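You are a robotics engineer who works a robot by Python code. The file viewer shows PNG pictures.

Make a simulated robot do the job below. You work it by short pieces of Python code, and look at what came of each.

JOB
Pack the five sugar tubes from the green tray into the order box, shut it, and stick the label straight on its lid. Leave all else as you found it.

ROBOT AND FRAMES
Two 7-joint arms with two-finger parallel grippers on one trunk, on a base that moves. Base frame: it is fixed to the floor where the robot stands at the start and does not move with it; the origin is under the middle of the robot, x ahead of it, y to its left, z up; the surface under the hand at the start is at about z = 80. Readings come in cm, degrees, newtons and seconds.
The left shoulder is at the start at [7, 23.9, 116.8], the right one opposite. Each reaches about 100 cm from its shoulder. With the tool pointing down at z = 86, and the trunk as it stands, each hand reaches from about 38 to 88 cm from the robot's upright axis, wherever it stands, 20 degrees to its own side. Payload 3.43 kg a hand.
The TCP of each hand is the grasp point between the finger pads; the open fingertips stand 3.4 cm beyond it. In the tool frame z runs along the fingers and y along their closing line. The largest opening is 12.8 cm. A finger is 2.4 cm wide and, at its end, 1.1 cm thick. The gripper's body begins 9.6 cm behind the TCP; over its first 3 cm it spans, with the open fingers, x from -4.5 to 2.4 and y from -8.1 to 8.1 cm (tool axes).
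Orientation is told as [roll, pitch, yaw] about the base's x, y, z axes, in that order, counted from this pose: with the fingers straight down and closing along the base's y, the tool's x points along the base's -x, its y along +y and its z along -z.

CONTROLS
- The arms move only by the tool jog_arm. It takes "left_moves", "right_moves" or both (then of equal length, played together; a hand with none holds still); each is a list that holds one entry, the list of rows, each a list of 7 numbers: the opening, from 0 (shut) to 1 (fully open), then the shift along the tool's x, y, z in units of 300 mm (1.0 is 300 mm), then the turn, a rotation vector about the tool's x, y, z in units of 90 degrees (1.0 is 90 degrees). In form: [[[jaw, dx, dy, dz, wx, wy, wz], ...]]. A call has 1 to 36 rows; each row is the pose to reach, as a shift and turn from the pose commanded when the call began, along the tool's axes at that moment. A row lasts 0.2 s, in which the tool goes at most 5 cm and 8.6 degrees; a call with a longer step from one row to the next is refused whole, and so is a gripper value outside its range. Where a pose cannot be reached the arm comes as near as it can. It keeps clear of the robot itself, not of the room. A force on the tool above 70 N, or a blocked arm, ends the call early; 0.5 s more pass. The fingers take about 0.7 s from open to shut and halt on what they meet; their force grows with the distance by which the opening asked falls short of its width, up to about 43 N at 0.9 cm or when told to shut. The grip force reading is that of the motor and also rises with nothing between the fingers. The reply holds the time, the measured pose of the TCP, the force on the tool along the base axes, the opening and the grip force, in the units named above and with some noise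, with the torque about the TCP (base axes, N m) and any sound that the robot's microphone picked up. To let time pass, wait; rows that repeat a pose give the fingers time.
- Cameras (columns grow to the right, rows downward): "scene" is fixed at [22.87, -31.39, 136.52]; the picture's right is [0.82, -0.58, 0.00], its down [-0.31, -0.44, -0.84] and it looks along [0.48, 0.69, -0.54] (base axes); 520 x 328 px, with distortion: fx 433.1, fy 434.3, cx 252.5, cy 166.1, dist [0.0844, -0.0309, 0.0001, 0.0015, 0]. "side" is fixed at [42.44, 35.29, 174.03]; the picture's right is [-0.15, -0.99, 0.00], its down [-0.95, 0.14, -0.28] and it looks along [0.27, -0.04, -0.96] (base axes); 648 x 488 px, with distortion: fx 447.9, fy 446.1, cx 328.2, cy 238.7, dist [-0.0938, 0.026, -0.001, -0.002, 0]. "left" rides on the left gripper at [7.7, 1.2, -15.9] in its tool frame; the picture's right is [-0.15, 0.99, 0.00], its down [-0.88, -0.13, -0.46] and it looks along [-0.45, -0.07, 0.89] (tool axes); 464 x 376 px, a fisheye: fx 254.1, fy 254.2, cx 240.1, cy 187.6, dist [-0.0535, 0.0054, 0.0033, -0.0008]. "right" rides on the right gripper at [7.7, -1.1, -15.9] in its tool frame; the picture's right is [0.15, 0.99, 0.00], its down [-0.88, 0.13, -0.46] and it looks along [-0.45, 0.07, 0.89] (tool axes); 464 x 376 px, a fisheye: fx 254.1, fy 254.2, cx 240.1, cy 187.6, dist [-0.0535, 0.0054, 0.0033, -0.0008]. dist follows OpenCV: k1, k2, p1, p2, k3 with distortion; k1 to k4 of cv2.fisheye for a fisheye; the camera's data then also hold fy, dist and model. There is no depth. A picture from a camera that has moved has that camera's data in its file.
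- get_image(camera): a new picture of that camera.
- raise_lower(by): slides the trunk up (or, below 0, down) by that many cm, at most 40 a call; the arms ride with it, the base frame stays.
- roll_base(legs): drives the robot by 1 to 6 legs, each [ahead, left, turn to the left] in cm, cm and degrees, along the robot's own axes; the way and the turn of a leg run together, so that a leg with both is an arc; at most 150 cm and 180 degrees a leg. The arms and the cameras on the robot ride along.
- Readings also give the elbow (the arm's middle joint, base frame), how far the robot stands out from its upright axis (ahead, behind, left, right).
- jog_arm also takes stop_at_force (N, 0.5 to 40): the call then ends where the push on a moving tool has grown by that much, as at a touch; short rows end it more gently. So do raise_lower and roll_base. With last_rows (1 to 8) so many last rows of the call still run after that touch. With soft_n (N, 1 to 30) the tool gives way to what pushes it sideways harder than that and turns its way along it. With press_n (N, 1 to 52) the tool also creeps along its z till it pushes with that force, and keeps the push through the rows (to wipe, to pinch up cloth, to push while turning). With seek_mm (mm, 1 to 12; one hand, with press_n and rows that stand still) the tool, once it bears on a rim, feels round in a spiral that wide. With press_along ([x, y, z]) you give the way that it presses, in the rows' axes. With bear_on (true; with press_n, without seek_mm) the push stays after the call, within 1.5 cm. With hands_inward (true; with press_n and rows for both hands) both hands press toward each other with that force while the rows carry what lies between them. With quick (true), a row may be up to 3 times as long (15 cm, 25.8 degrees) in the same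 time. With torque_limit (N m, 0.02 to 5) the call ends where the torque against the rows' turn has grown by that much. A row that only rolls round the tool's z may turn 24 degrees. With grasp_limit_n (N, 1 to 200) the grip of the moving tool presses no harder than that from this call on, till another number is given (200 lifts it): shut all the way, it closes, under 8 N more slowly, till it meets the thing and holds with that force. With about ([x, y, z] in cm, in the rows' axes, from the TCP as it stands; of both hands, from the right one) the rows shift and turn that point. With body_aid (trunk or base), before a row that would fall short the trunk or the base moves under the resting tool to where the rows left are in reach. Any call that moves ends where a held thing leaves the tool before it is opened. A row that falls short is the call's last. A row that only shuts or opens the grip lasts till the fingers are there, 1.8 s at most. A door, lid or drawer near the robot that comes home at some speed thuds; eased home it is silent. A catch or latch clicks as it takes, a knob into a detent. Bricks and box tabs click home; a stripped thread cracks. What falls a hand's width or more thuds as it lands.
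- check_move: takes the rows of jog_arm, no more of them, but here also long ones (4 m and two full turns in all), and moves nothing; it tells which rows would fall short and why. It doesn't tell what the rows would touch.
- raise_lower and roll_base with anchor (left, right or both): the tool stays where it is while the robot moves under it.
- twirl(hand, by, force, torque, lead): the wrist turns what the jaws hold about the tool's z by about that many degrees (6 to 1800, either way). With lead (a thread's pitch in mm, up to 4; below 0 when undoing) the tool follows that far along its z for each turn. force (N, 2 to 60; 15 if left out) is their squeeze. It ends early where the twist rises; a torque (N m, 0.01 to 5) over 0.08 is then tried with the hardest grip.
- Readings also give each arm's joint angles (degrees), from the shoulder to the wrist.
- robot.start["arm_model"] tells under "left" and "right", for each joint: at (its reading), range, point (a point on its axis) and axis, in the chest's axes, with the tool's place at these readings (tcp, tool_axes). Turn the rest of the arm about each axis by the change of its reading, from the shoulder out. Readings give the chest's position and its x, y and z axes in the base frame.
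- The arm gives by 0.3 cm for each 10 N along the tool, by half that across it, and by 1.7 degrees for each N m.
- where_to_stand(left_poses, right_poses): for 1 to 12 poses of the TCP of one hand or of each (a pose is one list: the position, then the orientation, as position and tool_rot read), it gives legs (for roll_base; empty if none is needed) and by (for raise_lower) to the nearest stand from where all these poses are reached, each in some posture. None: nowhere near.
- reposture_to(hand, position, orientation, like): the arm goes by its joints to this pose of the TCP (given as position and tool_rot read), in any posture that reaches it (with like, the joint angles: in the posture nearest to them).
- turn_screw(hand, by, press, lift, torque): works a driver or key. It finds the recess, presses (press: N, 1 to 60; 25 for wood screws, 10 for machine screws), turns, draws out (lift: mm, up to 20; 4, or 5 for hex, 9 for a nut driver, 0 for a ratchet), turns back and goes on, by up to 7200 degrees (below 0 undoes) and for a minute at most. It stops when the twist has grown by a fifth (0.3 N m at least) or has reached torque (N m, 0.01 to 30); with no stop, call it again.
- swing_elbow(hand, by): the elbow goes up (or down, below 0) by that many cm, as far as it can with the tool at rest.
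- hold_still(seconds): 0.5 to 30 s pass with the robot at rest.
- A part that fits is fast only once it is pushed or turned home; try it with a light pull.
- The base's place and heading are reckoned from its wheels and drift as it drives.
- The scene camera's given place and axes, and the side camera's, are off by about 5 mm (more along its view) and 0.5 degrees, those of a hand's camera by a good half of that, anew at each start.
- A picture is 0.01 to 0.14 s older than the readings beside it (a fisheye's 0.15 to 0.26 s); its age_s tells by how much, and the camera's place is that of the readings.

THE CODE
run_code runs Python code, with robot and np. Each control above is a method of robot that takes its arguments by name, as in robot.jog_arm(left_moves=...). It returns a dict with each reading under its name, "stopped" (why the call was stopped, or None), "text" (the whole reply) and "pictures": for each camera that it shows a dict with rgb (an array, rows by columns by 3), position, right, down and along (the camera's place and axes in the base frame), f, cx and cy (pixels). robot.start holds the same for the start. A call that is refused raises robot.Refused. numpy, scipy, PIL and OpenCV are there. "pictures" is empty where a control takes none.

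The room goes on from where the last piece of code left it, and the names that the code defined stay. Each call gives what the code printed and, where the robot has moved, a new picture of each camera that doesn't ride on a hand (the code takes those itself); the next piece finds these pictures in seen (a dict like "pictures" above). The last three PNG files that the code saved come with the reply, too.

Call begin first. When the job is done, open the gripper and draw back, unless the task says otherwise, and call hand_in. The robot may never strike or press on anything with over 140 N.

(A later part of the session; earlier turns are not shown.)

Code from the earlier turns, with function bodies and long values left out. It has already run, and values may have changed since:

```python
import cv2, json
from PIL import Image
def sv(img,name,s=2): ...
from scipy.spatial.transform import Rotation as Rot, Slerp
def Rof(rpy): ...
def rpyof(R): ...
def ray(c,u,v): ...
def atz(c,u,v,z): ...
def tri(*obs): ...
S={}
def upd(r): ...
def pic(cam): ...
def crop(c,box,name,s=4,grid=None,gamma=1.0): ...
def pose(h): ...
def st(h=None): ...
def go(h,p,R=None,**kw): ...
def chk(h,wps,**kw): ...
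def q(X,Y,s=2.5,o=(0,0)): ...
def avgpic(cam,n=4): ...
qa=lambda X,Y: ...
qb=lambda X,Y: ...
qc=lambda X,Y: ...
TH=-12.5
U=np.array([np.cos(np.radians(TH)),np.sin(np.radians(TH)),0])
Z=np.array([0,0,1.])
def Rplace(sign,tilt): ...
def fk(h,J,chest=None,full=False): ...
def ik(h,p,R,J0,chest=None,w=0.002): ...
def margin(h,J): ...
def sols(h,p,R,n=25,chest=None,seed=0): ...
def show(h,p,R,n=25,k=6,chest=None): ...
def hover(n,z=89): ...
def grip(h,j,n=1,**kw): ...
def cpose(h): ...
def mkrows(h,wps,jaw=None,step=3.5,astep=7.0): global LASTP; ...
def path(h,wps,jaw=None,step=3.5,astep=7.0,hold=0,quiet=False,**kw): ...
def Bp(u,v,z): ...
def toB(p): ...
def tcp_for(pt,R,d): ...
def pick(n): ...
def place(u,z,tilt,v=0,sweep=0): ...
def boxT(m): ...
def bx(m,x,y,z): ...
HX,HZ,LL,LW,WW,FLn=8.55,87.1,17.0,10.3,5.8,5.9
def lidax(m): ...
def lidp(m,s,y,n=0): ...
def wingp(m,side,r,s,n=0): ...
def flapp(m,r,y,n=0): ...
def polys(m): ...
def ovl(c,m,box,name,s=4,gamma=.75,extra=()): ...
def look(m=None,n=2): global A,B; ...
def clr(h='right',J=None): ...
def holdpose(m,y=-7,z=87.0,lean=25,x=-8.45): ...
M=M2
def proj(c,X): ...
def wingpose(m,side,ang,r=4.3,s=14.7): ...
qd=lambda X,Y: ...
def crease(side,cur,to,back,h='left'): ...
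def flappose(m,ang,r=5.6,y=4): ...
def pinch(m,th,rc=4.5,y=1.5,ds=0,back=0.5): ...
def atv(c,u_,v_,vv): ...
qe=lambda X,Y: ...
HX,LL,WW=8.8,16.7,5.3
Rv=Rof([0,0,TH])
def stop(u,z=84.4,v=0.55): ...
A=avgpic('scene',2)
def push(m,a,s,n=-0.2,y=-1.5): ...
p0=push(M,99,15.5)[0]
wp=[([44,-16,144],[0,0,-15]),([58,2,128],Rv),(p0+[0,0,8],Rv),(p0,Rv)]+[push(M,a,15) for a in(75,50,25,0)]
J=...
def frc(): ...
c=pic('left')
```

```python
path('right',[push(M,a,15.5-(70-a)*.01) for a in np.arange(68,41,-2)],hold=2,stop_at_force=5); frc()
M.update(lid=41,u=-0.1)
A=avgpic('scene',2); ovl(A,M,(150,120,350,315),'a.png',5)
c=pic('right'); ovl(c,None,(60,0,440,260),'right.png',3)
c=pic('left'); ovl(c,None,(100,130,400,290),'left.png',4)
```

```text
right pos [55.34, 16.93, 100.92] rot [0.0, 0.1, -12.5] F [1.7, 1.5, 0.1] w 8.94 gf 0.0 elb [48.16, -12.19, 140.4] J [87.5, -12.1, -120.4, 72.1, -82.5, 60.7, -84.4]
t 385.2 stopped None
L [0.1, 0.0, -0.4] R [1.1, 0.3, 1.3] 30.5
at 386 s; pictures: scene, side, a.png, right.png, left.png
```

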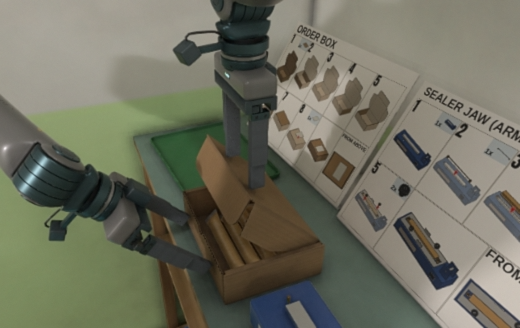

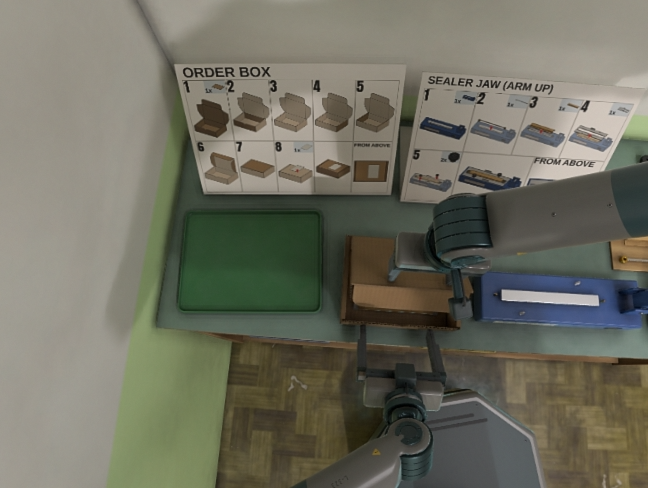

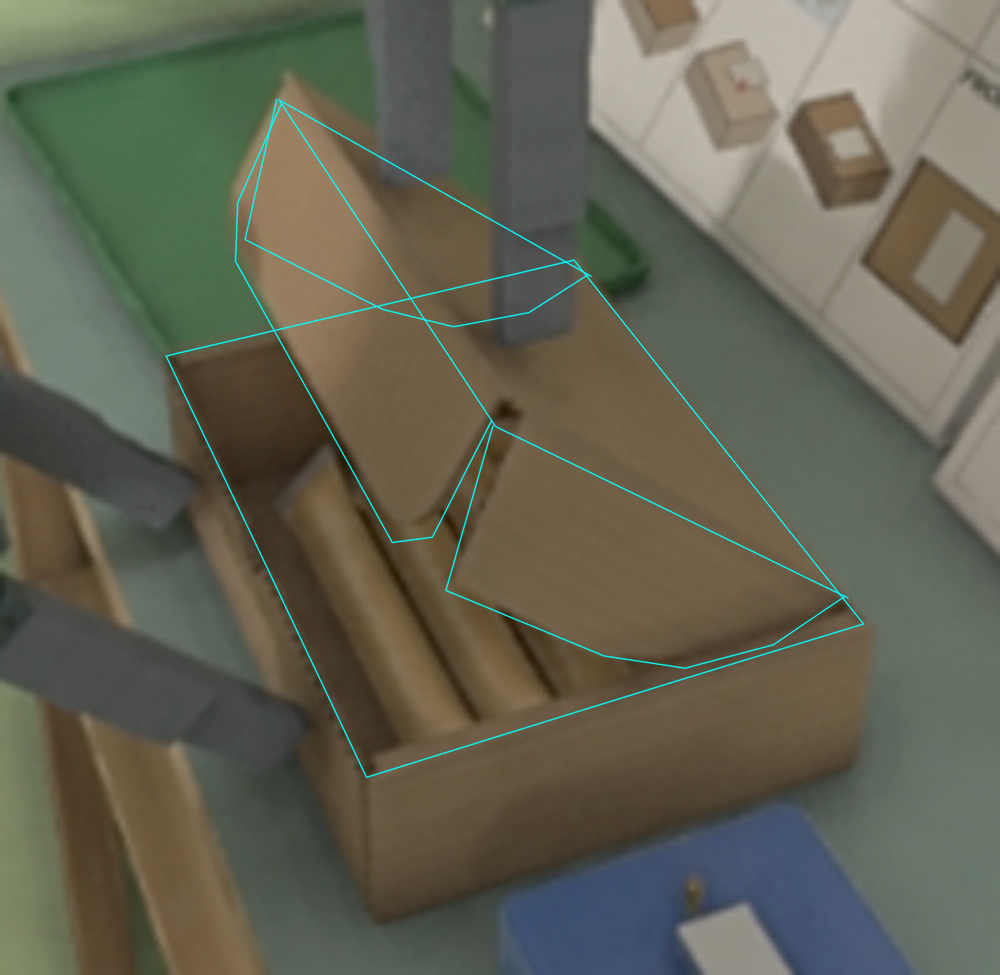

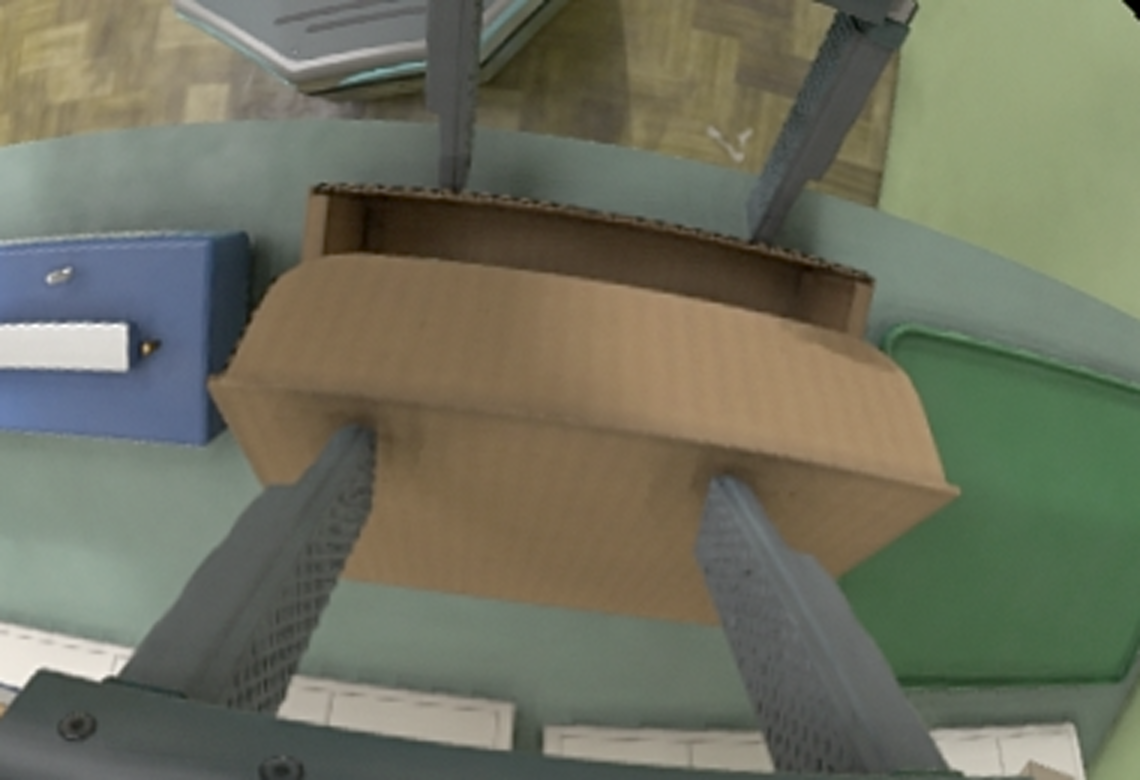

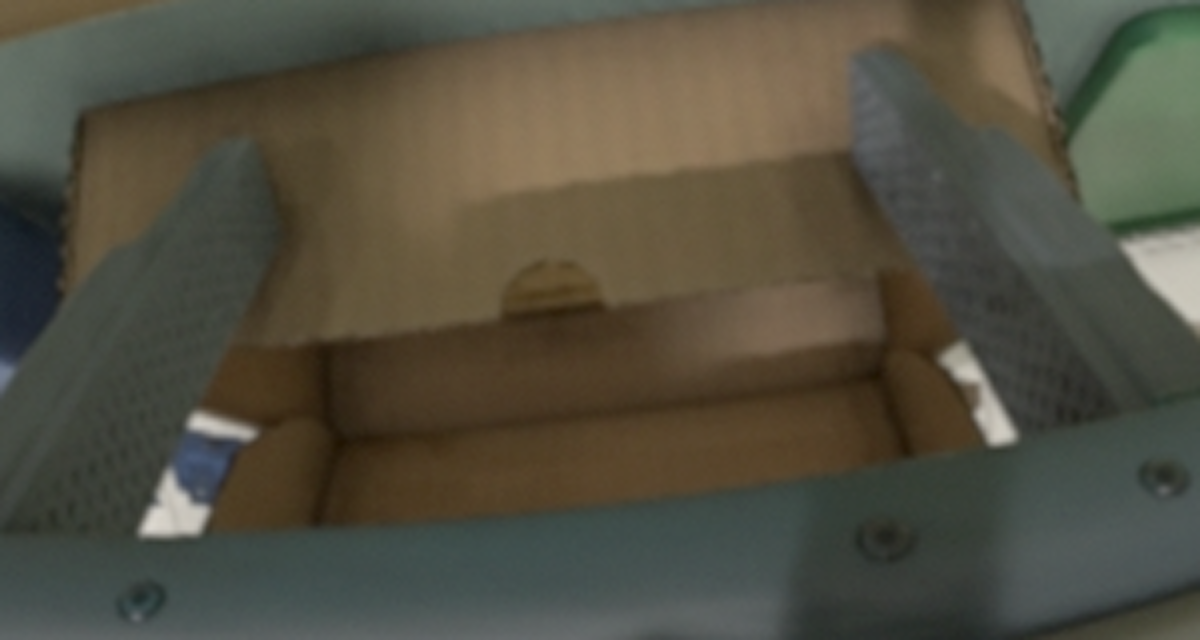

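```python
path('right',[push(M,a,15.2) for a in np.arange(40,19,-2)],hold=2,stop_at_force=5); frc()
M.update(lid=23)
A=avgpic('scene',2); ovl(A,None,(150,120,350,315),'a.png',5)
c=pic('right'); ovl(c,None,(60,0,440,260),'right.png',3)
c=pic('left'); ovl(c,None,(100,130,400,290),'left.png',4)
```

```text
right pos [52.19, 18.01, 95.88] rot [0.0, 0.3, -12.7] F [0.3, -0.5, 2.8] w 8.94 gf 0.0 elb [47.31, -10.99, 136.48] J [81.9, -13.5, -121.3, 71.8, -88.5, 59.6, -80.2]
t 389.4 stopped None
L [-0.2, 0.2, -0.2] R [-1.3, -0.9, 1.3] 28.6
at 390 s; pictures: scene, side, a.png, right.png, left.png
```

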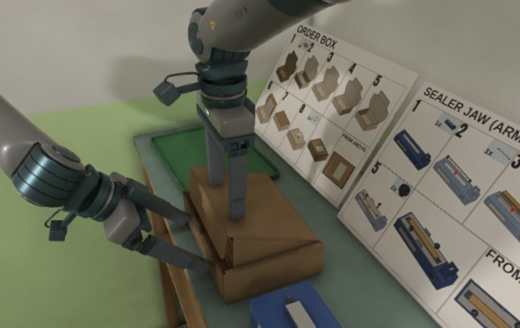

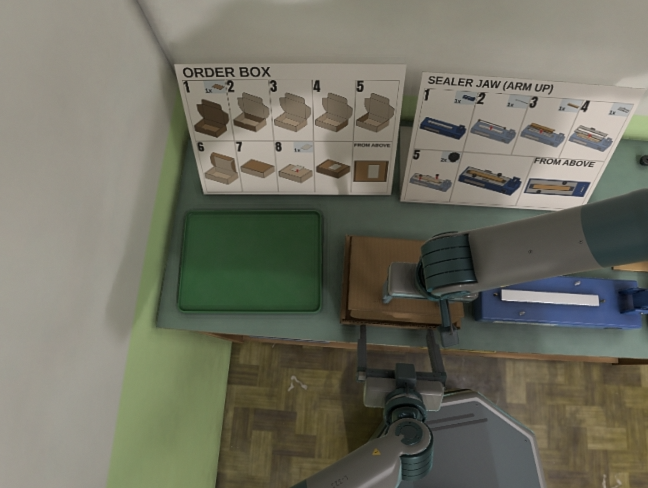

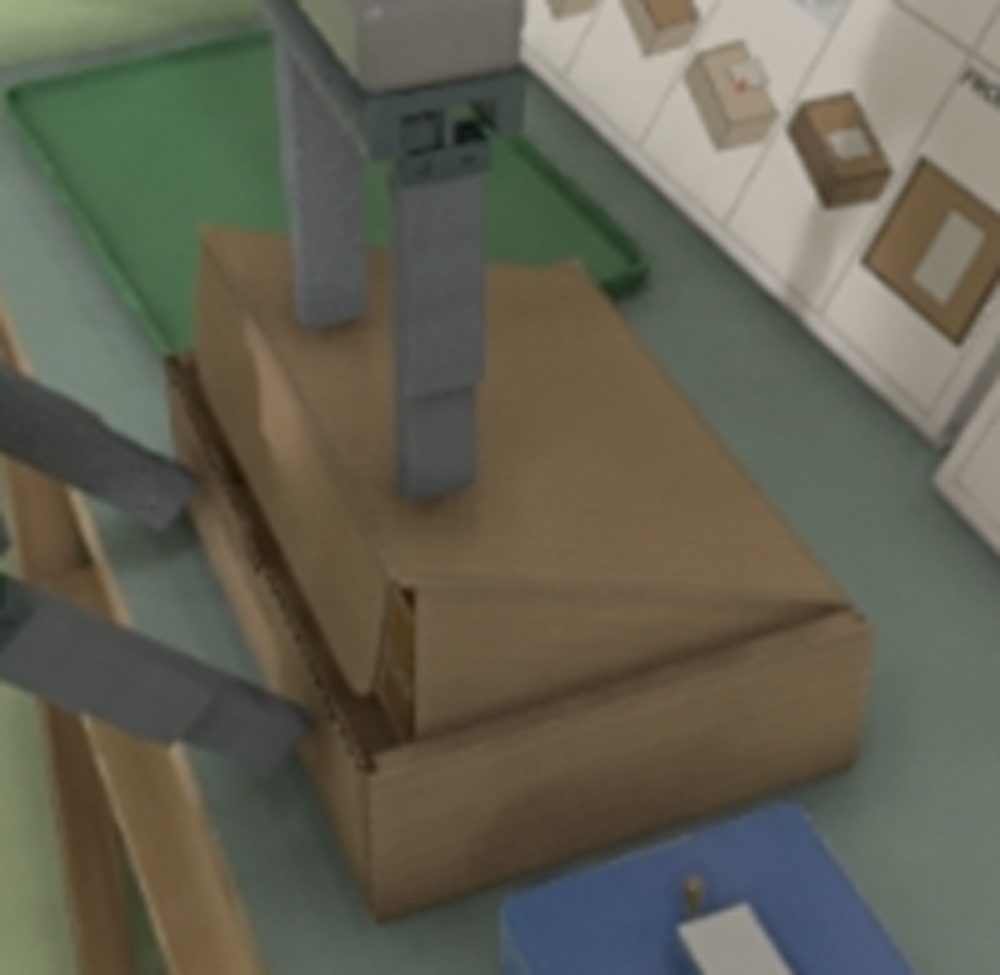

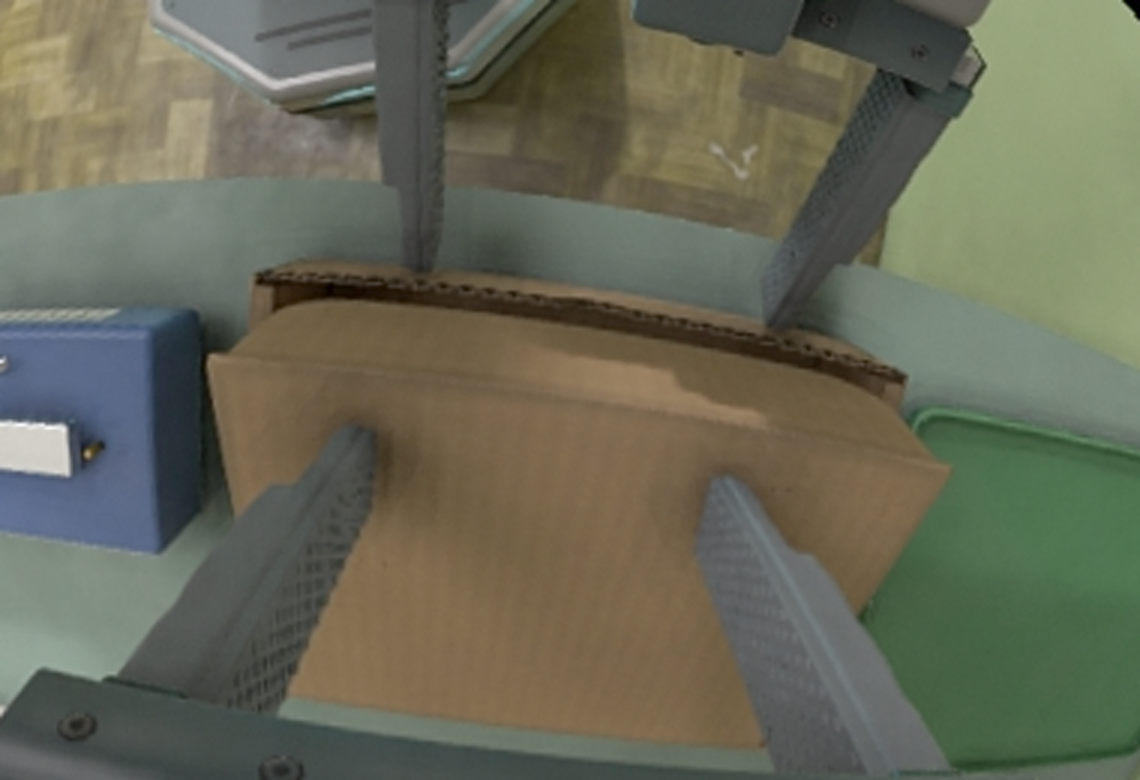

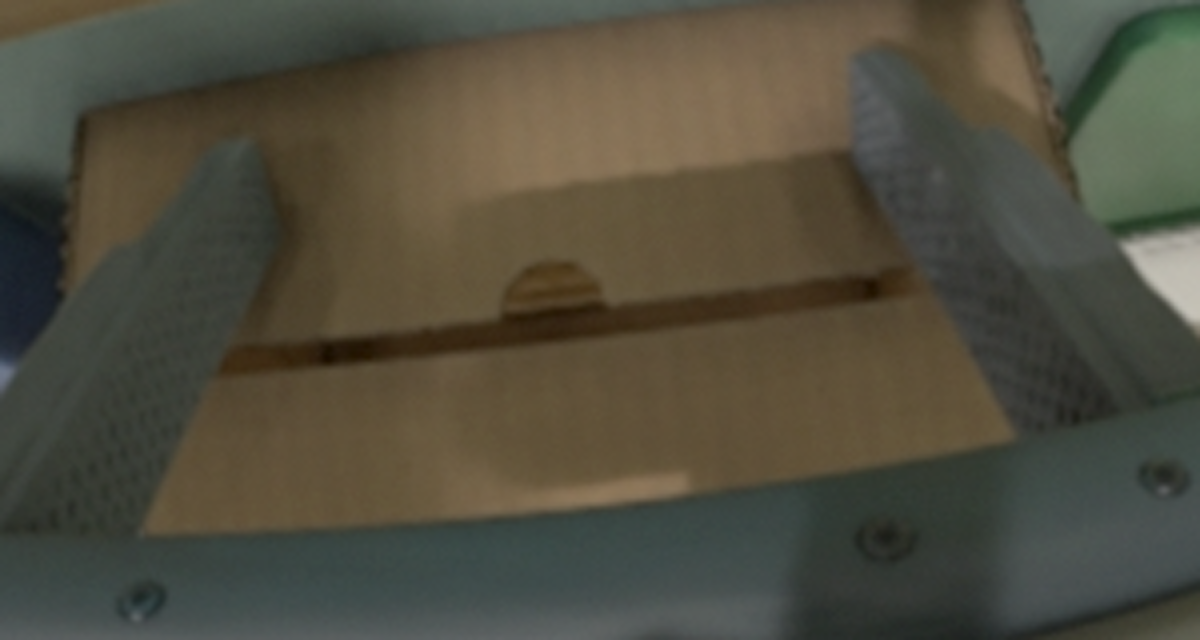

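```python
r=path('right',[push(M,a,15.2) for a in np.arange(18.5,4,-1.5)],hold=2,stop_at_force=7); frc()
A=avgpic('scene',2); ovl(A,None,(150,120,350,315),'a.png',5)
if r['stopped'] is None:
    r=path('right',[push(M,a,15.2) for a in np.arange(4,-4.1,-.5)],hold=1,stop_at_force=9); print(r['text']); frc()
A=avgpic('scene',2); ovl(A,None,(150,120,350,315),'b.png',5)
c=pic('right'); ovl(c,None,(60,0,440,260),'right.png',3)
```

```text
right pos [51.38, 18.03, 91.95] rot [0.1, -0.3, -12.6] F [0.7, 0.0, 1.7] w 8.95 gf 0.3 elb [46.56, -10.99, 132.69] J [76.2, -13.7, -120.4, 69.1, -94.5, 60.1, -79.6]
t 392.6 stopped None
L [-0.1, -0.8, 0.6] R [0.1, -0.5, 0.8] 26.8
right pos [51.5, 18.07, 89.73] rot [0.0, -0.4, -12.6] F [-0.5, 0.1, 4.1] w 8.98 gf 0.0 elb [45.74, -10.79, 130.95] J [73.7, -14.4, -121.3, 65.8, -95.2, 59.1, -81.1]
t 397.1 stopped None
clock: 397.1
left_position: [45.0, 21.17, 85.89]
left_tool_rot: [-0.4, -44.9, -12.2]
left_wrist_force: [0.6, 0.5, -0.4]
left_ft_torque: [0.03, 0.02, -0.02]
left_gripper_width: 12.18
left_grasp_force: 0.0
left_joint angles: [19.3, 48.9, -79.2, 116.2, -18.5, -56.9, 81.6]
left_elbow: [17.64, 54.1, 115.34]
right_position: [51.5, 18.07, 89.73]
right_tool_rot: [0.0, -0.4, -12.6]
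right_wrist_force: [-0.5, 0.1, 4.1]
right_ft_torque: [-0.08, -0.01, 0.01]
right_gripper_width: 8.98
right_grasp_force: 0.0
right_joint angles: [73.7, -14.4, -121.3, 65.8, -95.2, 59.1, -81.1]
right_elbow: [45.74, -10.79, 130.95]
right joints allow a turn about the tool's z of: [260.0, -90.0]
trunk travel left (down, up): [-92.3, 1.7]
robot x, y, heading: [-0.32, 0.11, -0.1]
stands out: [56.1, 29.9, 61.8, 31.0]
chest position: [0.41, 0.22, 144.09]
chest axes: [[1.0, -0.0001, -0.0028], [0.0001, 1.0, -0.0019], [0.0028, 0.0019, 1.0]]
L [0.0, -0.1, 0.5] R [-1.1, -0.9, 4.7] 26.4
at 398 s; pictures: scene, side, a.png, b.png, right.png
```

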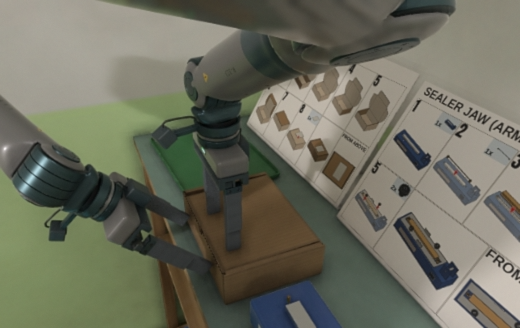

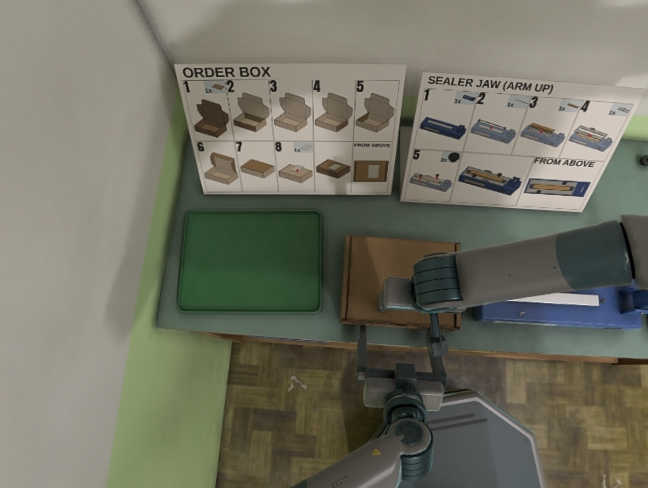

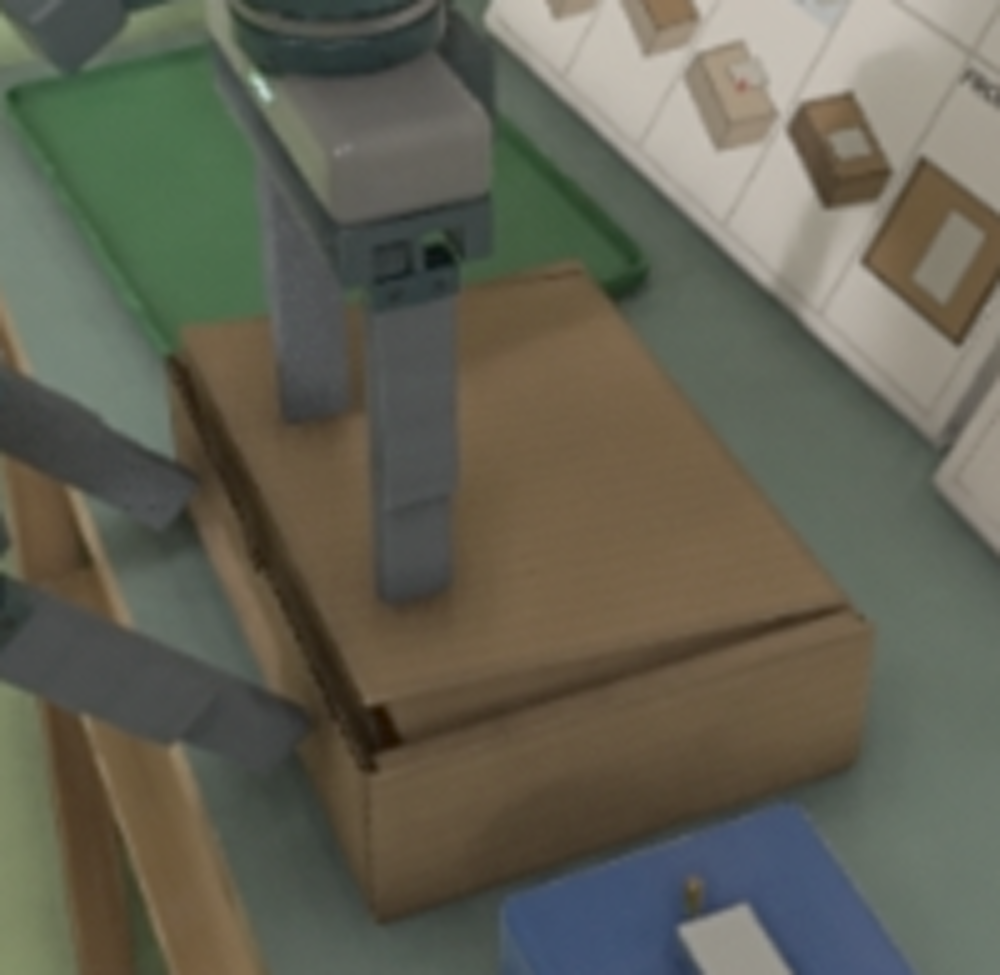

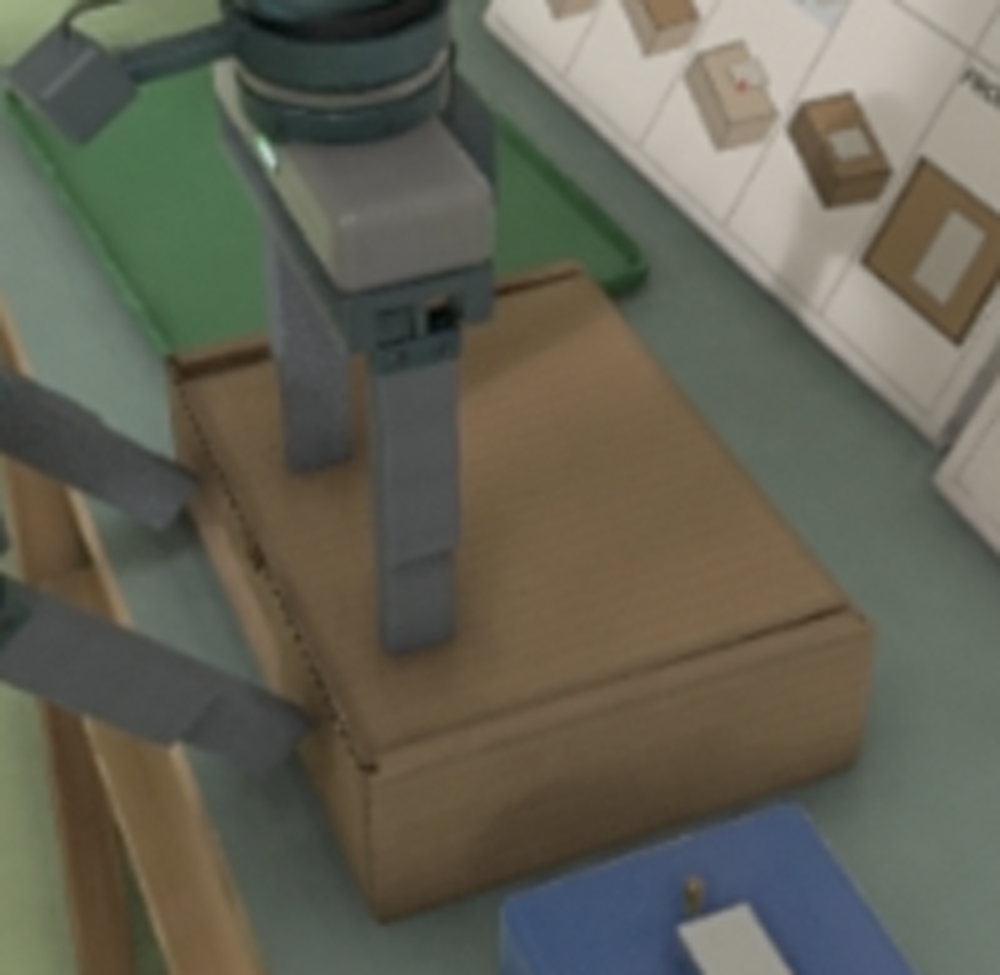

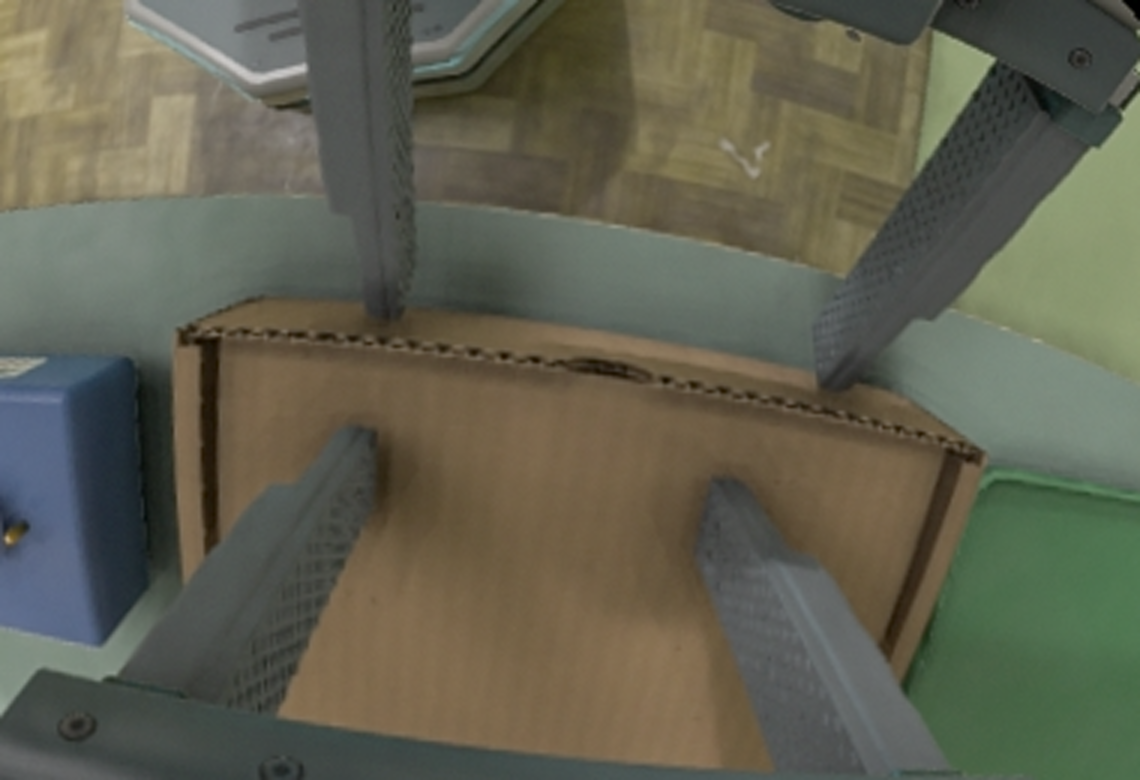

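```python
r=upd(robot.hold_still(seconds=3)); print(S['right_wrist_force'])
for a in (0,3,7):
    path('right',[push(M,a,15.2)],step=.3,hold=1,quiet=True); frc()
A=avgpic('scene',2); ovl(A,None,(150,120,350,315),'a.png',5)
c=pic('right'); ovl(c,None,(60,0,440,260),'right.png',3)
```

```text
[-0.6, 0.4, 4.6]
L [-0.9, 0.7, 0.0] R [-0.3, 0.3, 0.1] 26.3
L [-0.7, 0.4, -0.2] R [-0.6, 0.7, 0.7] 26.4
L [-0.2, 0.3, 0.9] R [-0.3, -0.2, 1.1] 26.6
at 406 s; pictures: scene, side, a.png, right.png
```

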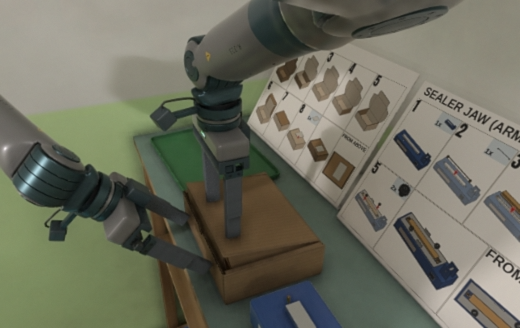

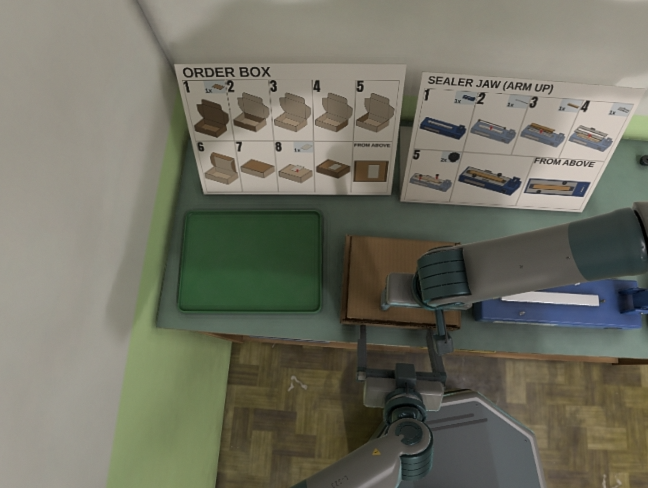

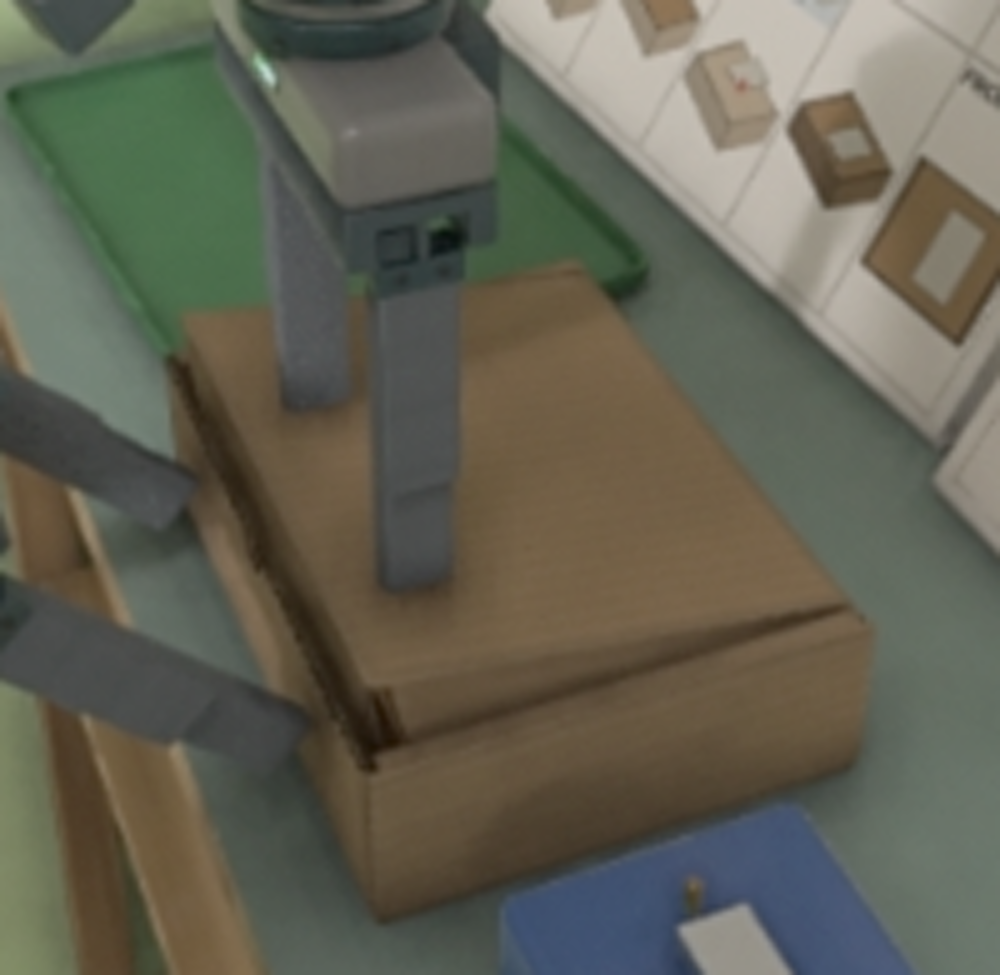

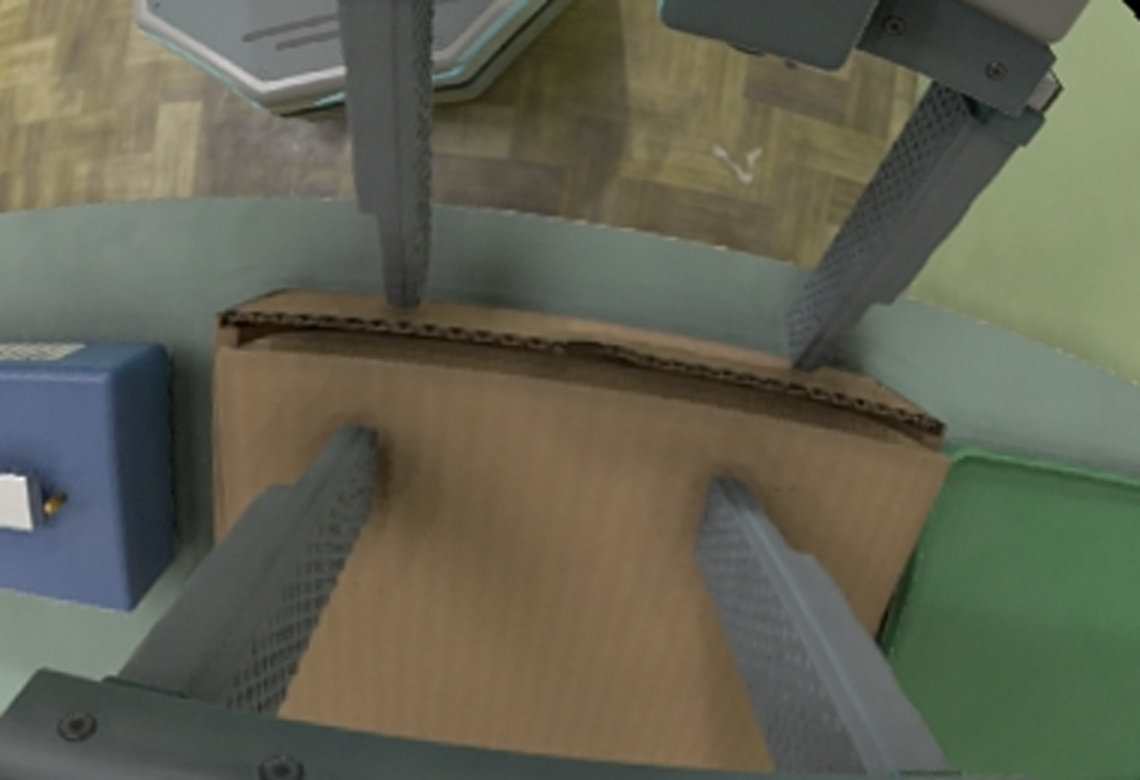

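```python
r=path('right',[push(M,a,15.2) for a in np.arange(5,-7.1,-.5)],hold=1,stop_at_force=15); frc()
print([l for l in r['text'].split('\n') if 'sound' in l or 'hear' in l])
r=upd(robot.hold_still(seconds=10)); print(S['right_wrist_force'],S['right_position'])
c=pic('right'); ovl(c,None,(60,0,440,260),'right.png',3)
path('right',[push(M,a,15.2) for a in np.arange(-3,50,2)],hold=1); frc()
A=avgpic('scene',2); ovl(A,dict(M,lid=25),(150,120,350,315),'a.png',5)
```

```text
right pos [51.43, 18.12, 89.79] rot [0.0, -0.5, -12.5] F [-0.8, 1.0, 2.2] w 8.98 gf 0.1 elb [45.27, -11.35, 129.8] J [71.9, -13.6, -118.3, 65.9, -98.5, 61.5, -81.2]
t 411.6 stopped stopped in row 25 (right hand): the force on the tool changed by as much as was asked; the commanded pose now lies on the row's line, as far along as the tool got
L [-0.3, 0.3, -0.9] R [1.9, 0.3, 3.5] 25.5
[]
[1.4, -0.1, 3.0] [51.42, 18.11, 89.79]
right pos [56.52, 16.79, 101.77] rot [0.1, 0.2, -12.1] F [0.0, 0.1, -0.1] w 8.98 gf 0.0 elb [48.04, -14.3, 137.63] J [82.7, -9.1, -110.7, 71.0, -90.6, 68.9, -86.4]
t 427.9 stopped None
L [0.9, -0.5, -0.4] R [0.0, -0.4, -0.1] 27.4
at 428 s; pictures: scene, side, right.png, a.png
```

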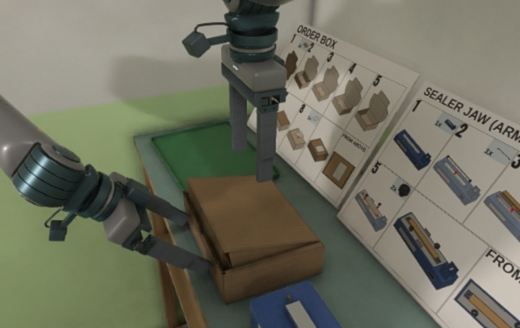

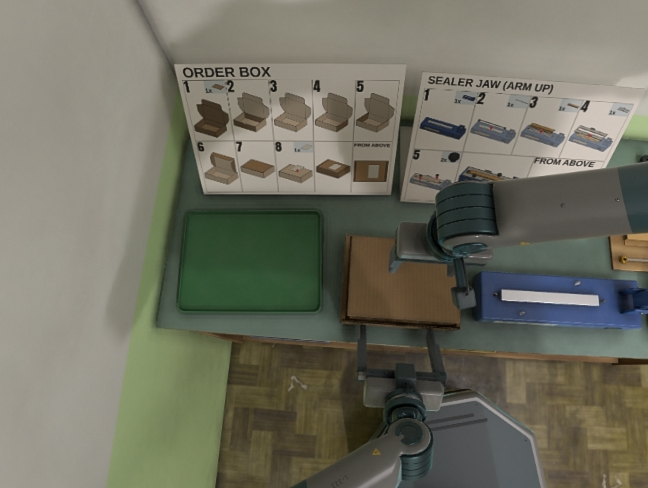

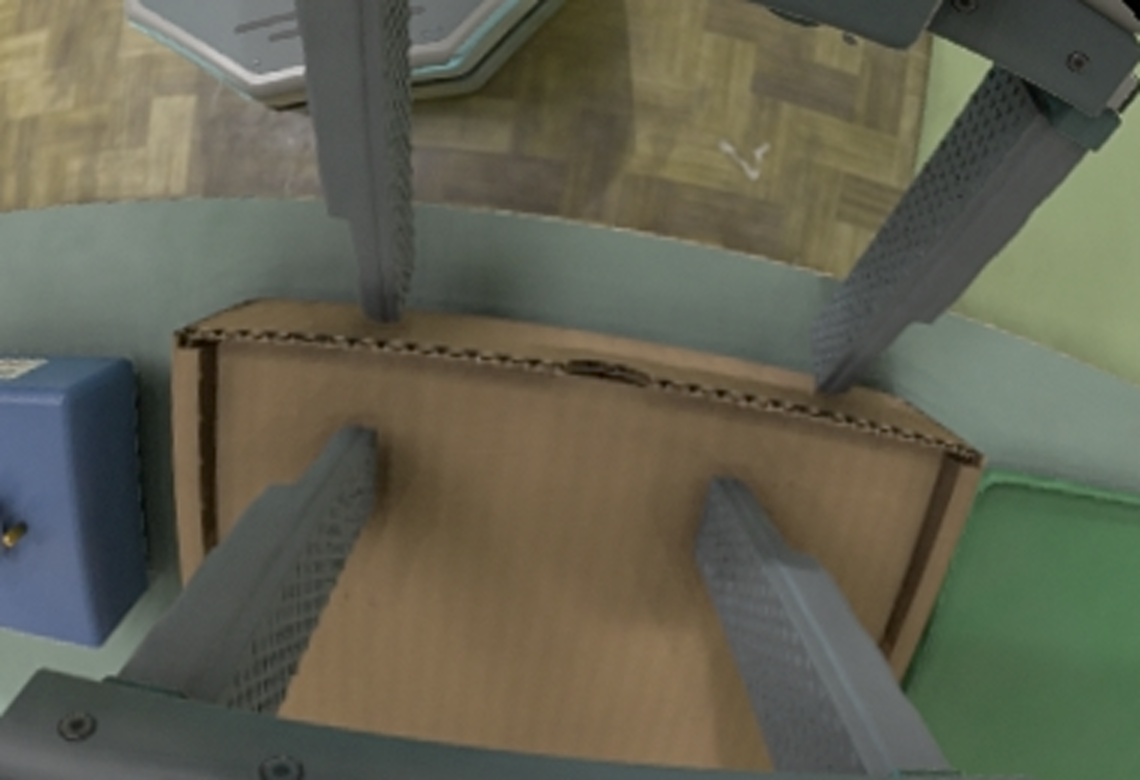

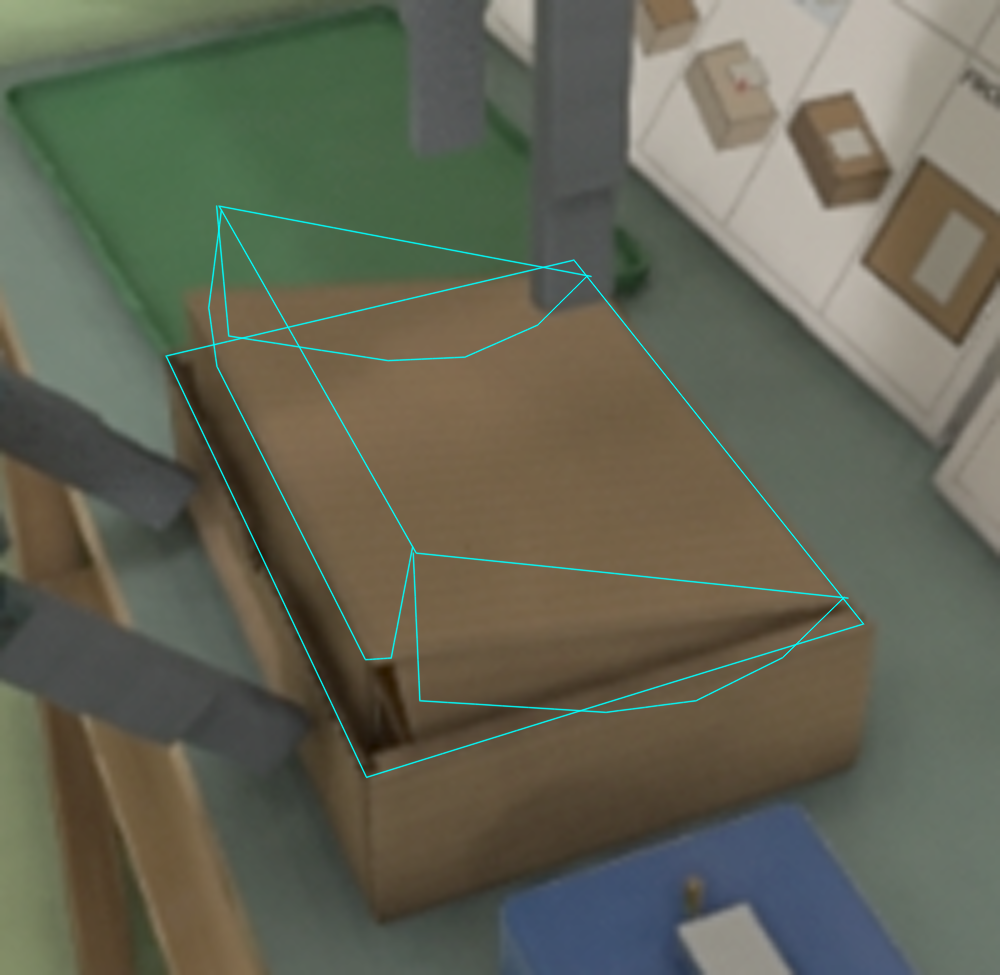

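```python
def lidang(c,u_,v_,y=-10.4):
    o,d=ray(c,u_,v_); o0,ex,ey=boxT(M); t=(y-(o-o0)@ey)/(d@ey); p=o+d*t-bx(M,HX,0,HZ); return round(float(np.degrees(np.arctan2(p[2],-p@ex))),1)
A0=A
path('right',[push(M,a,15.2) for a in np.arange(45,9,-3)],quiet=True)
path('right',[push(M,a,15.2) for a in np.arange(8,-4.1,-1)],hold=1,stop_at_force=12)
for i in range(2):
    r=upd(robot.hold_still(seconds=30)); print(S['right_wrist_force'],S['right_position'])
path('right',[push(M,a,15.2) for a in np.arange(-3,50,2)],hold=1); frc()
A=avgpic('scene',2)
im=np.concatenate([cv2.resize(x['rgb'][160:310,170:340],None,fx=4,fy=4,interpolation=cv2.INTER_CUBIC) for x in(A0,A)],1); Image.fromarray((255*(im/255.)**.7).astype(np.uint8)).save('a.png')
```

```text
right pos [51.3, 18.2, 89.76] rot [0.0, 0.3, -12.4] F [-1.0, 0.0, 2.9] w 8.98 gf 0.2 elb [45.29, -11.08, 129.79] J [71.4, -13.3, -117.5, 65.6, -98.3, 62.0, -82.1]
t 434.4 stopped None
[-1.2, -0.6, 4.1] [51.31, 18.21, 89.75]
[0.0, -0.9, 4.6] [51.32, 18.21, 89.74]
right pos [56.71, 16.96, 102.01] rot [0.1, 0.4, -12.5] F [0.2, -0.9, -0.2] w 8.98 gf 0.1 elb [48.38, -14.26, 137.59] J [82.4, -9.2, -110.1, 70.4, -90.8, 69.6, -86.4]
t 500.5 stopped None
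L [0.4, 0.7, -0.4] R [-1.0, 0.0, -0.7] 27.4
at 501 s; pictures: scene, side, a.png
```

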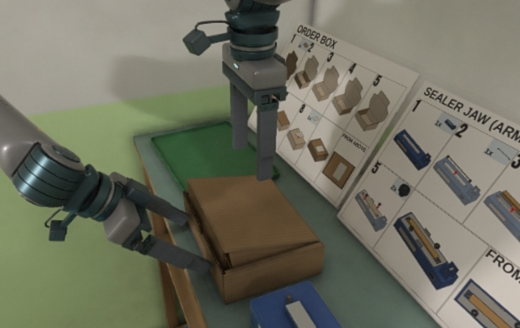

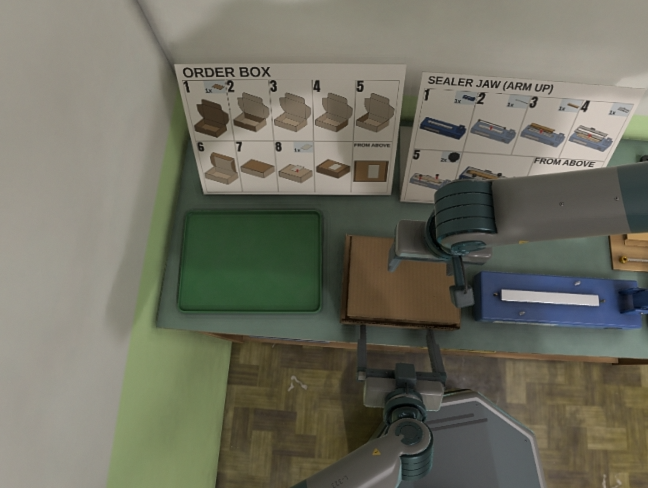

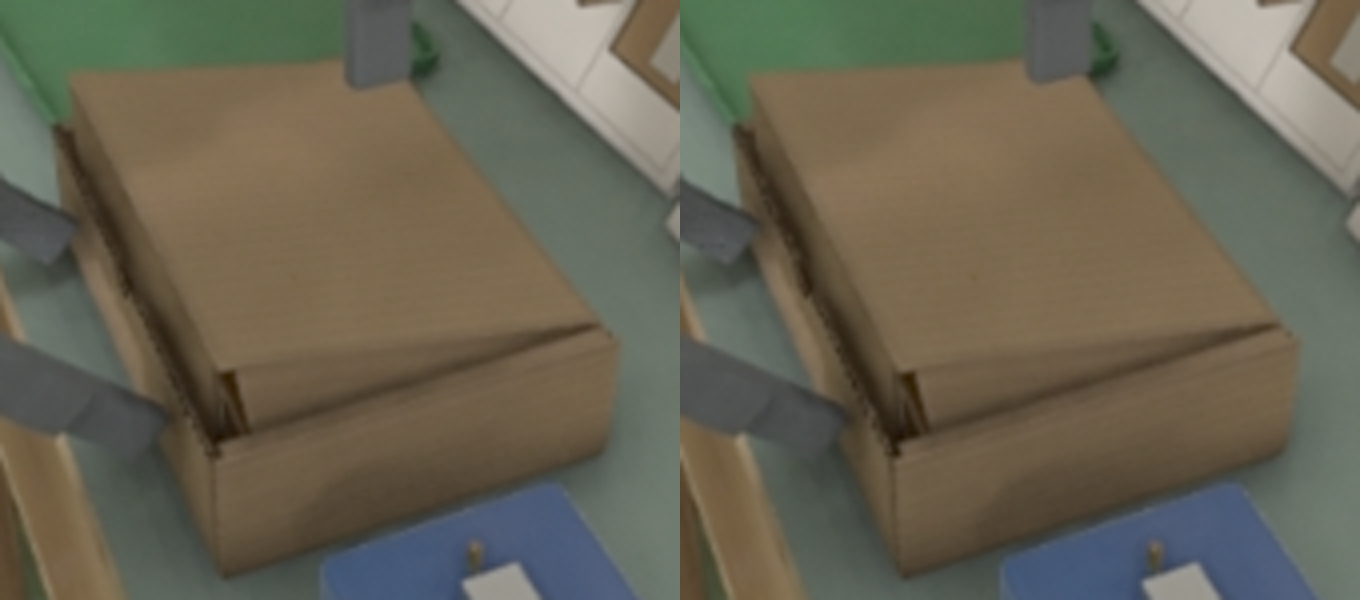

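```python
M.update(u=-0.1,v=0.55,lid=11)
def hd(m,dz=0,y=-11.05,x=-1.5,lean=8):
    o,ex,ey=boxT(m); R=Rot.from_rotvec(ex*np.radians(lean)).as_matrix()@Rof([0,0,TH+m['yaw']-90])
    return bx(m,x,y,87.15+dz)-1.2*R[:,0]-3.4*R[:,2],R
wp=[(Bp(2,-6,103),Rof([0,0,TH-45])),hd(M,9),hd(M,1.5)]
chk('right',wp)
path('right',wp[:2],jaw=0.7,step=2.5,astep=6,hold=1); print(clr())
path('right',wp[2:],step=1.5,hold=1); print(clr())
c=avgpic('right',2); ovl(c,M,(60,60,440,290),'right.png',3)
A=avgpic('scene',2); ovl(A,M,(170,170,350,315),'a.png',6)
```

```text
every row is in reach
right pos [52.57, 6.28, 99.41] rot [0.1, 8.0, -102.5] F [0.1, 0.5, -0.2] w 8.98 gf 0.0 elb [49.15, -28.08, 136.51] J [81.1, 9.4, -112.5, 96.8, -104.9, 60.0, 15.2]
t 504.8 stopped None
19.2
right pos [52.61, 6.16, 91.58] rot [0.0, 7.7, -102.4] F [0.1, -0.2, -0.1] w 8.98 gf 0.1 elb [47.92, -26.45, 130.93] J [73.9, 7.7, -114.9, 89.0, -109.3, 55.9, 12.2]
t 506.5 stopped None
14.8
at 506 s; pictures: scene, side, right.png, a.png
```

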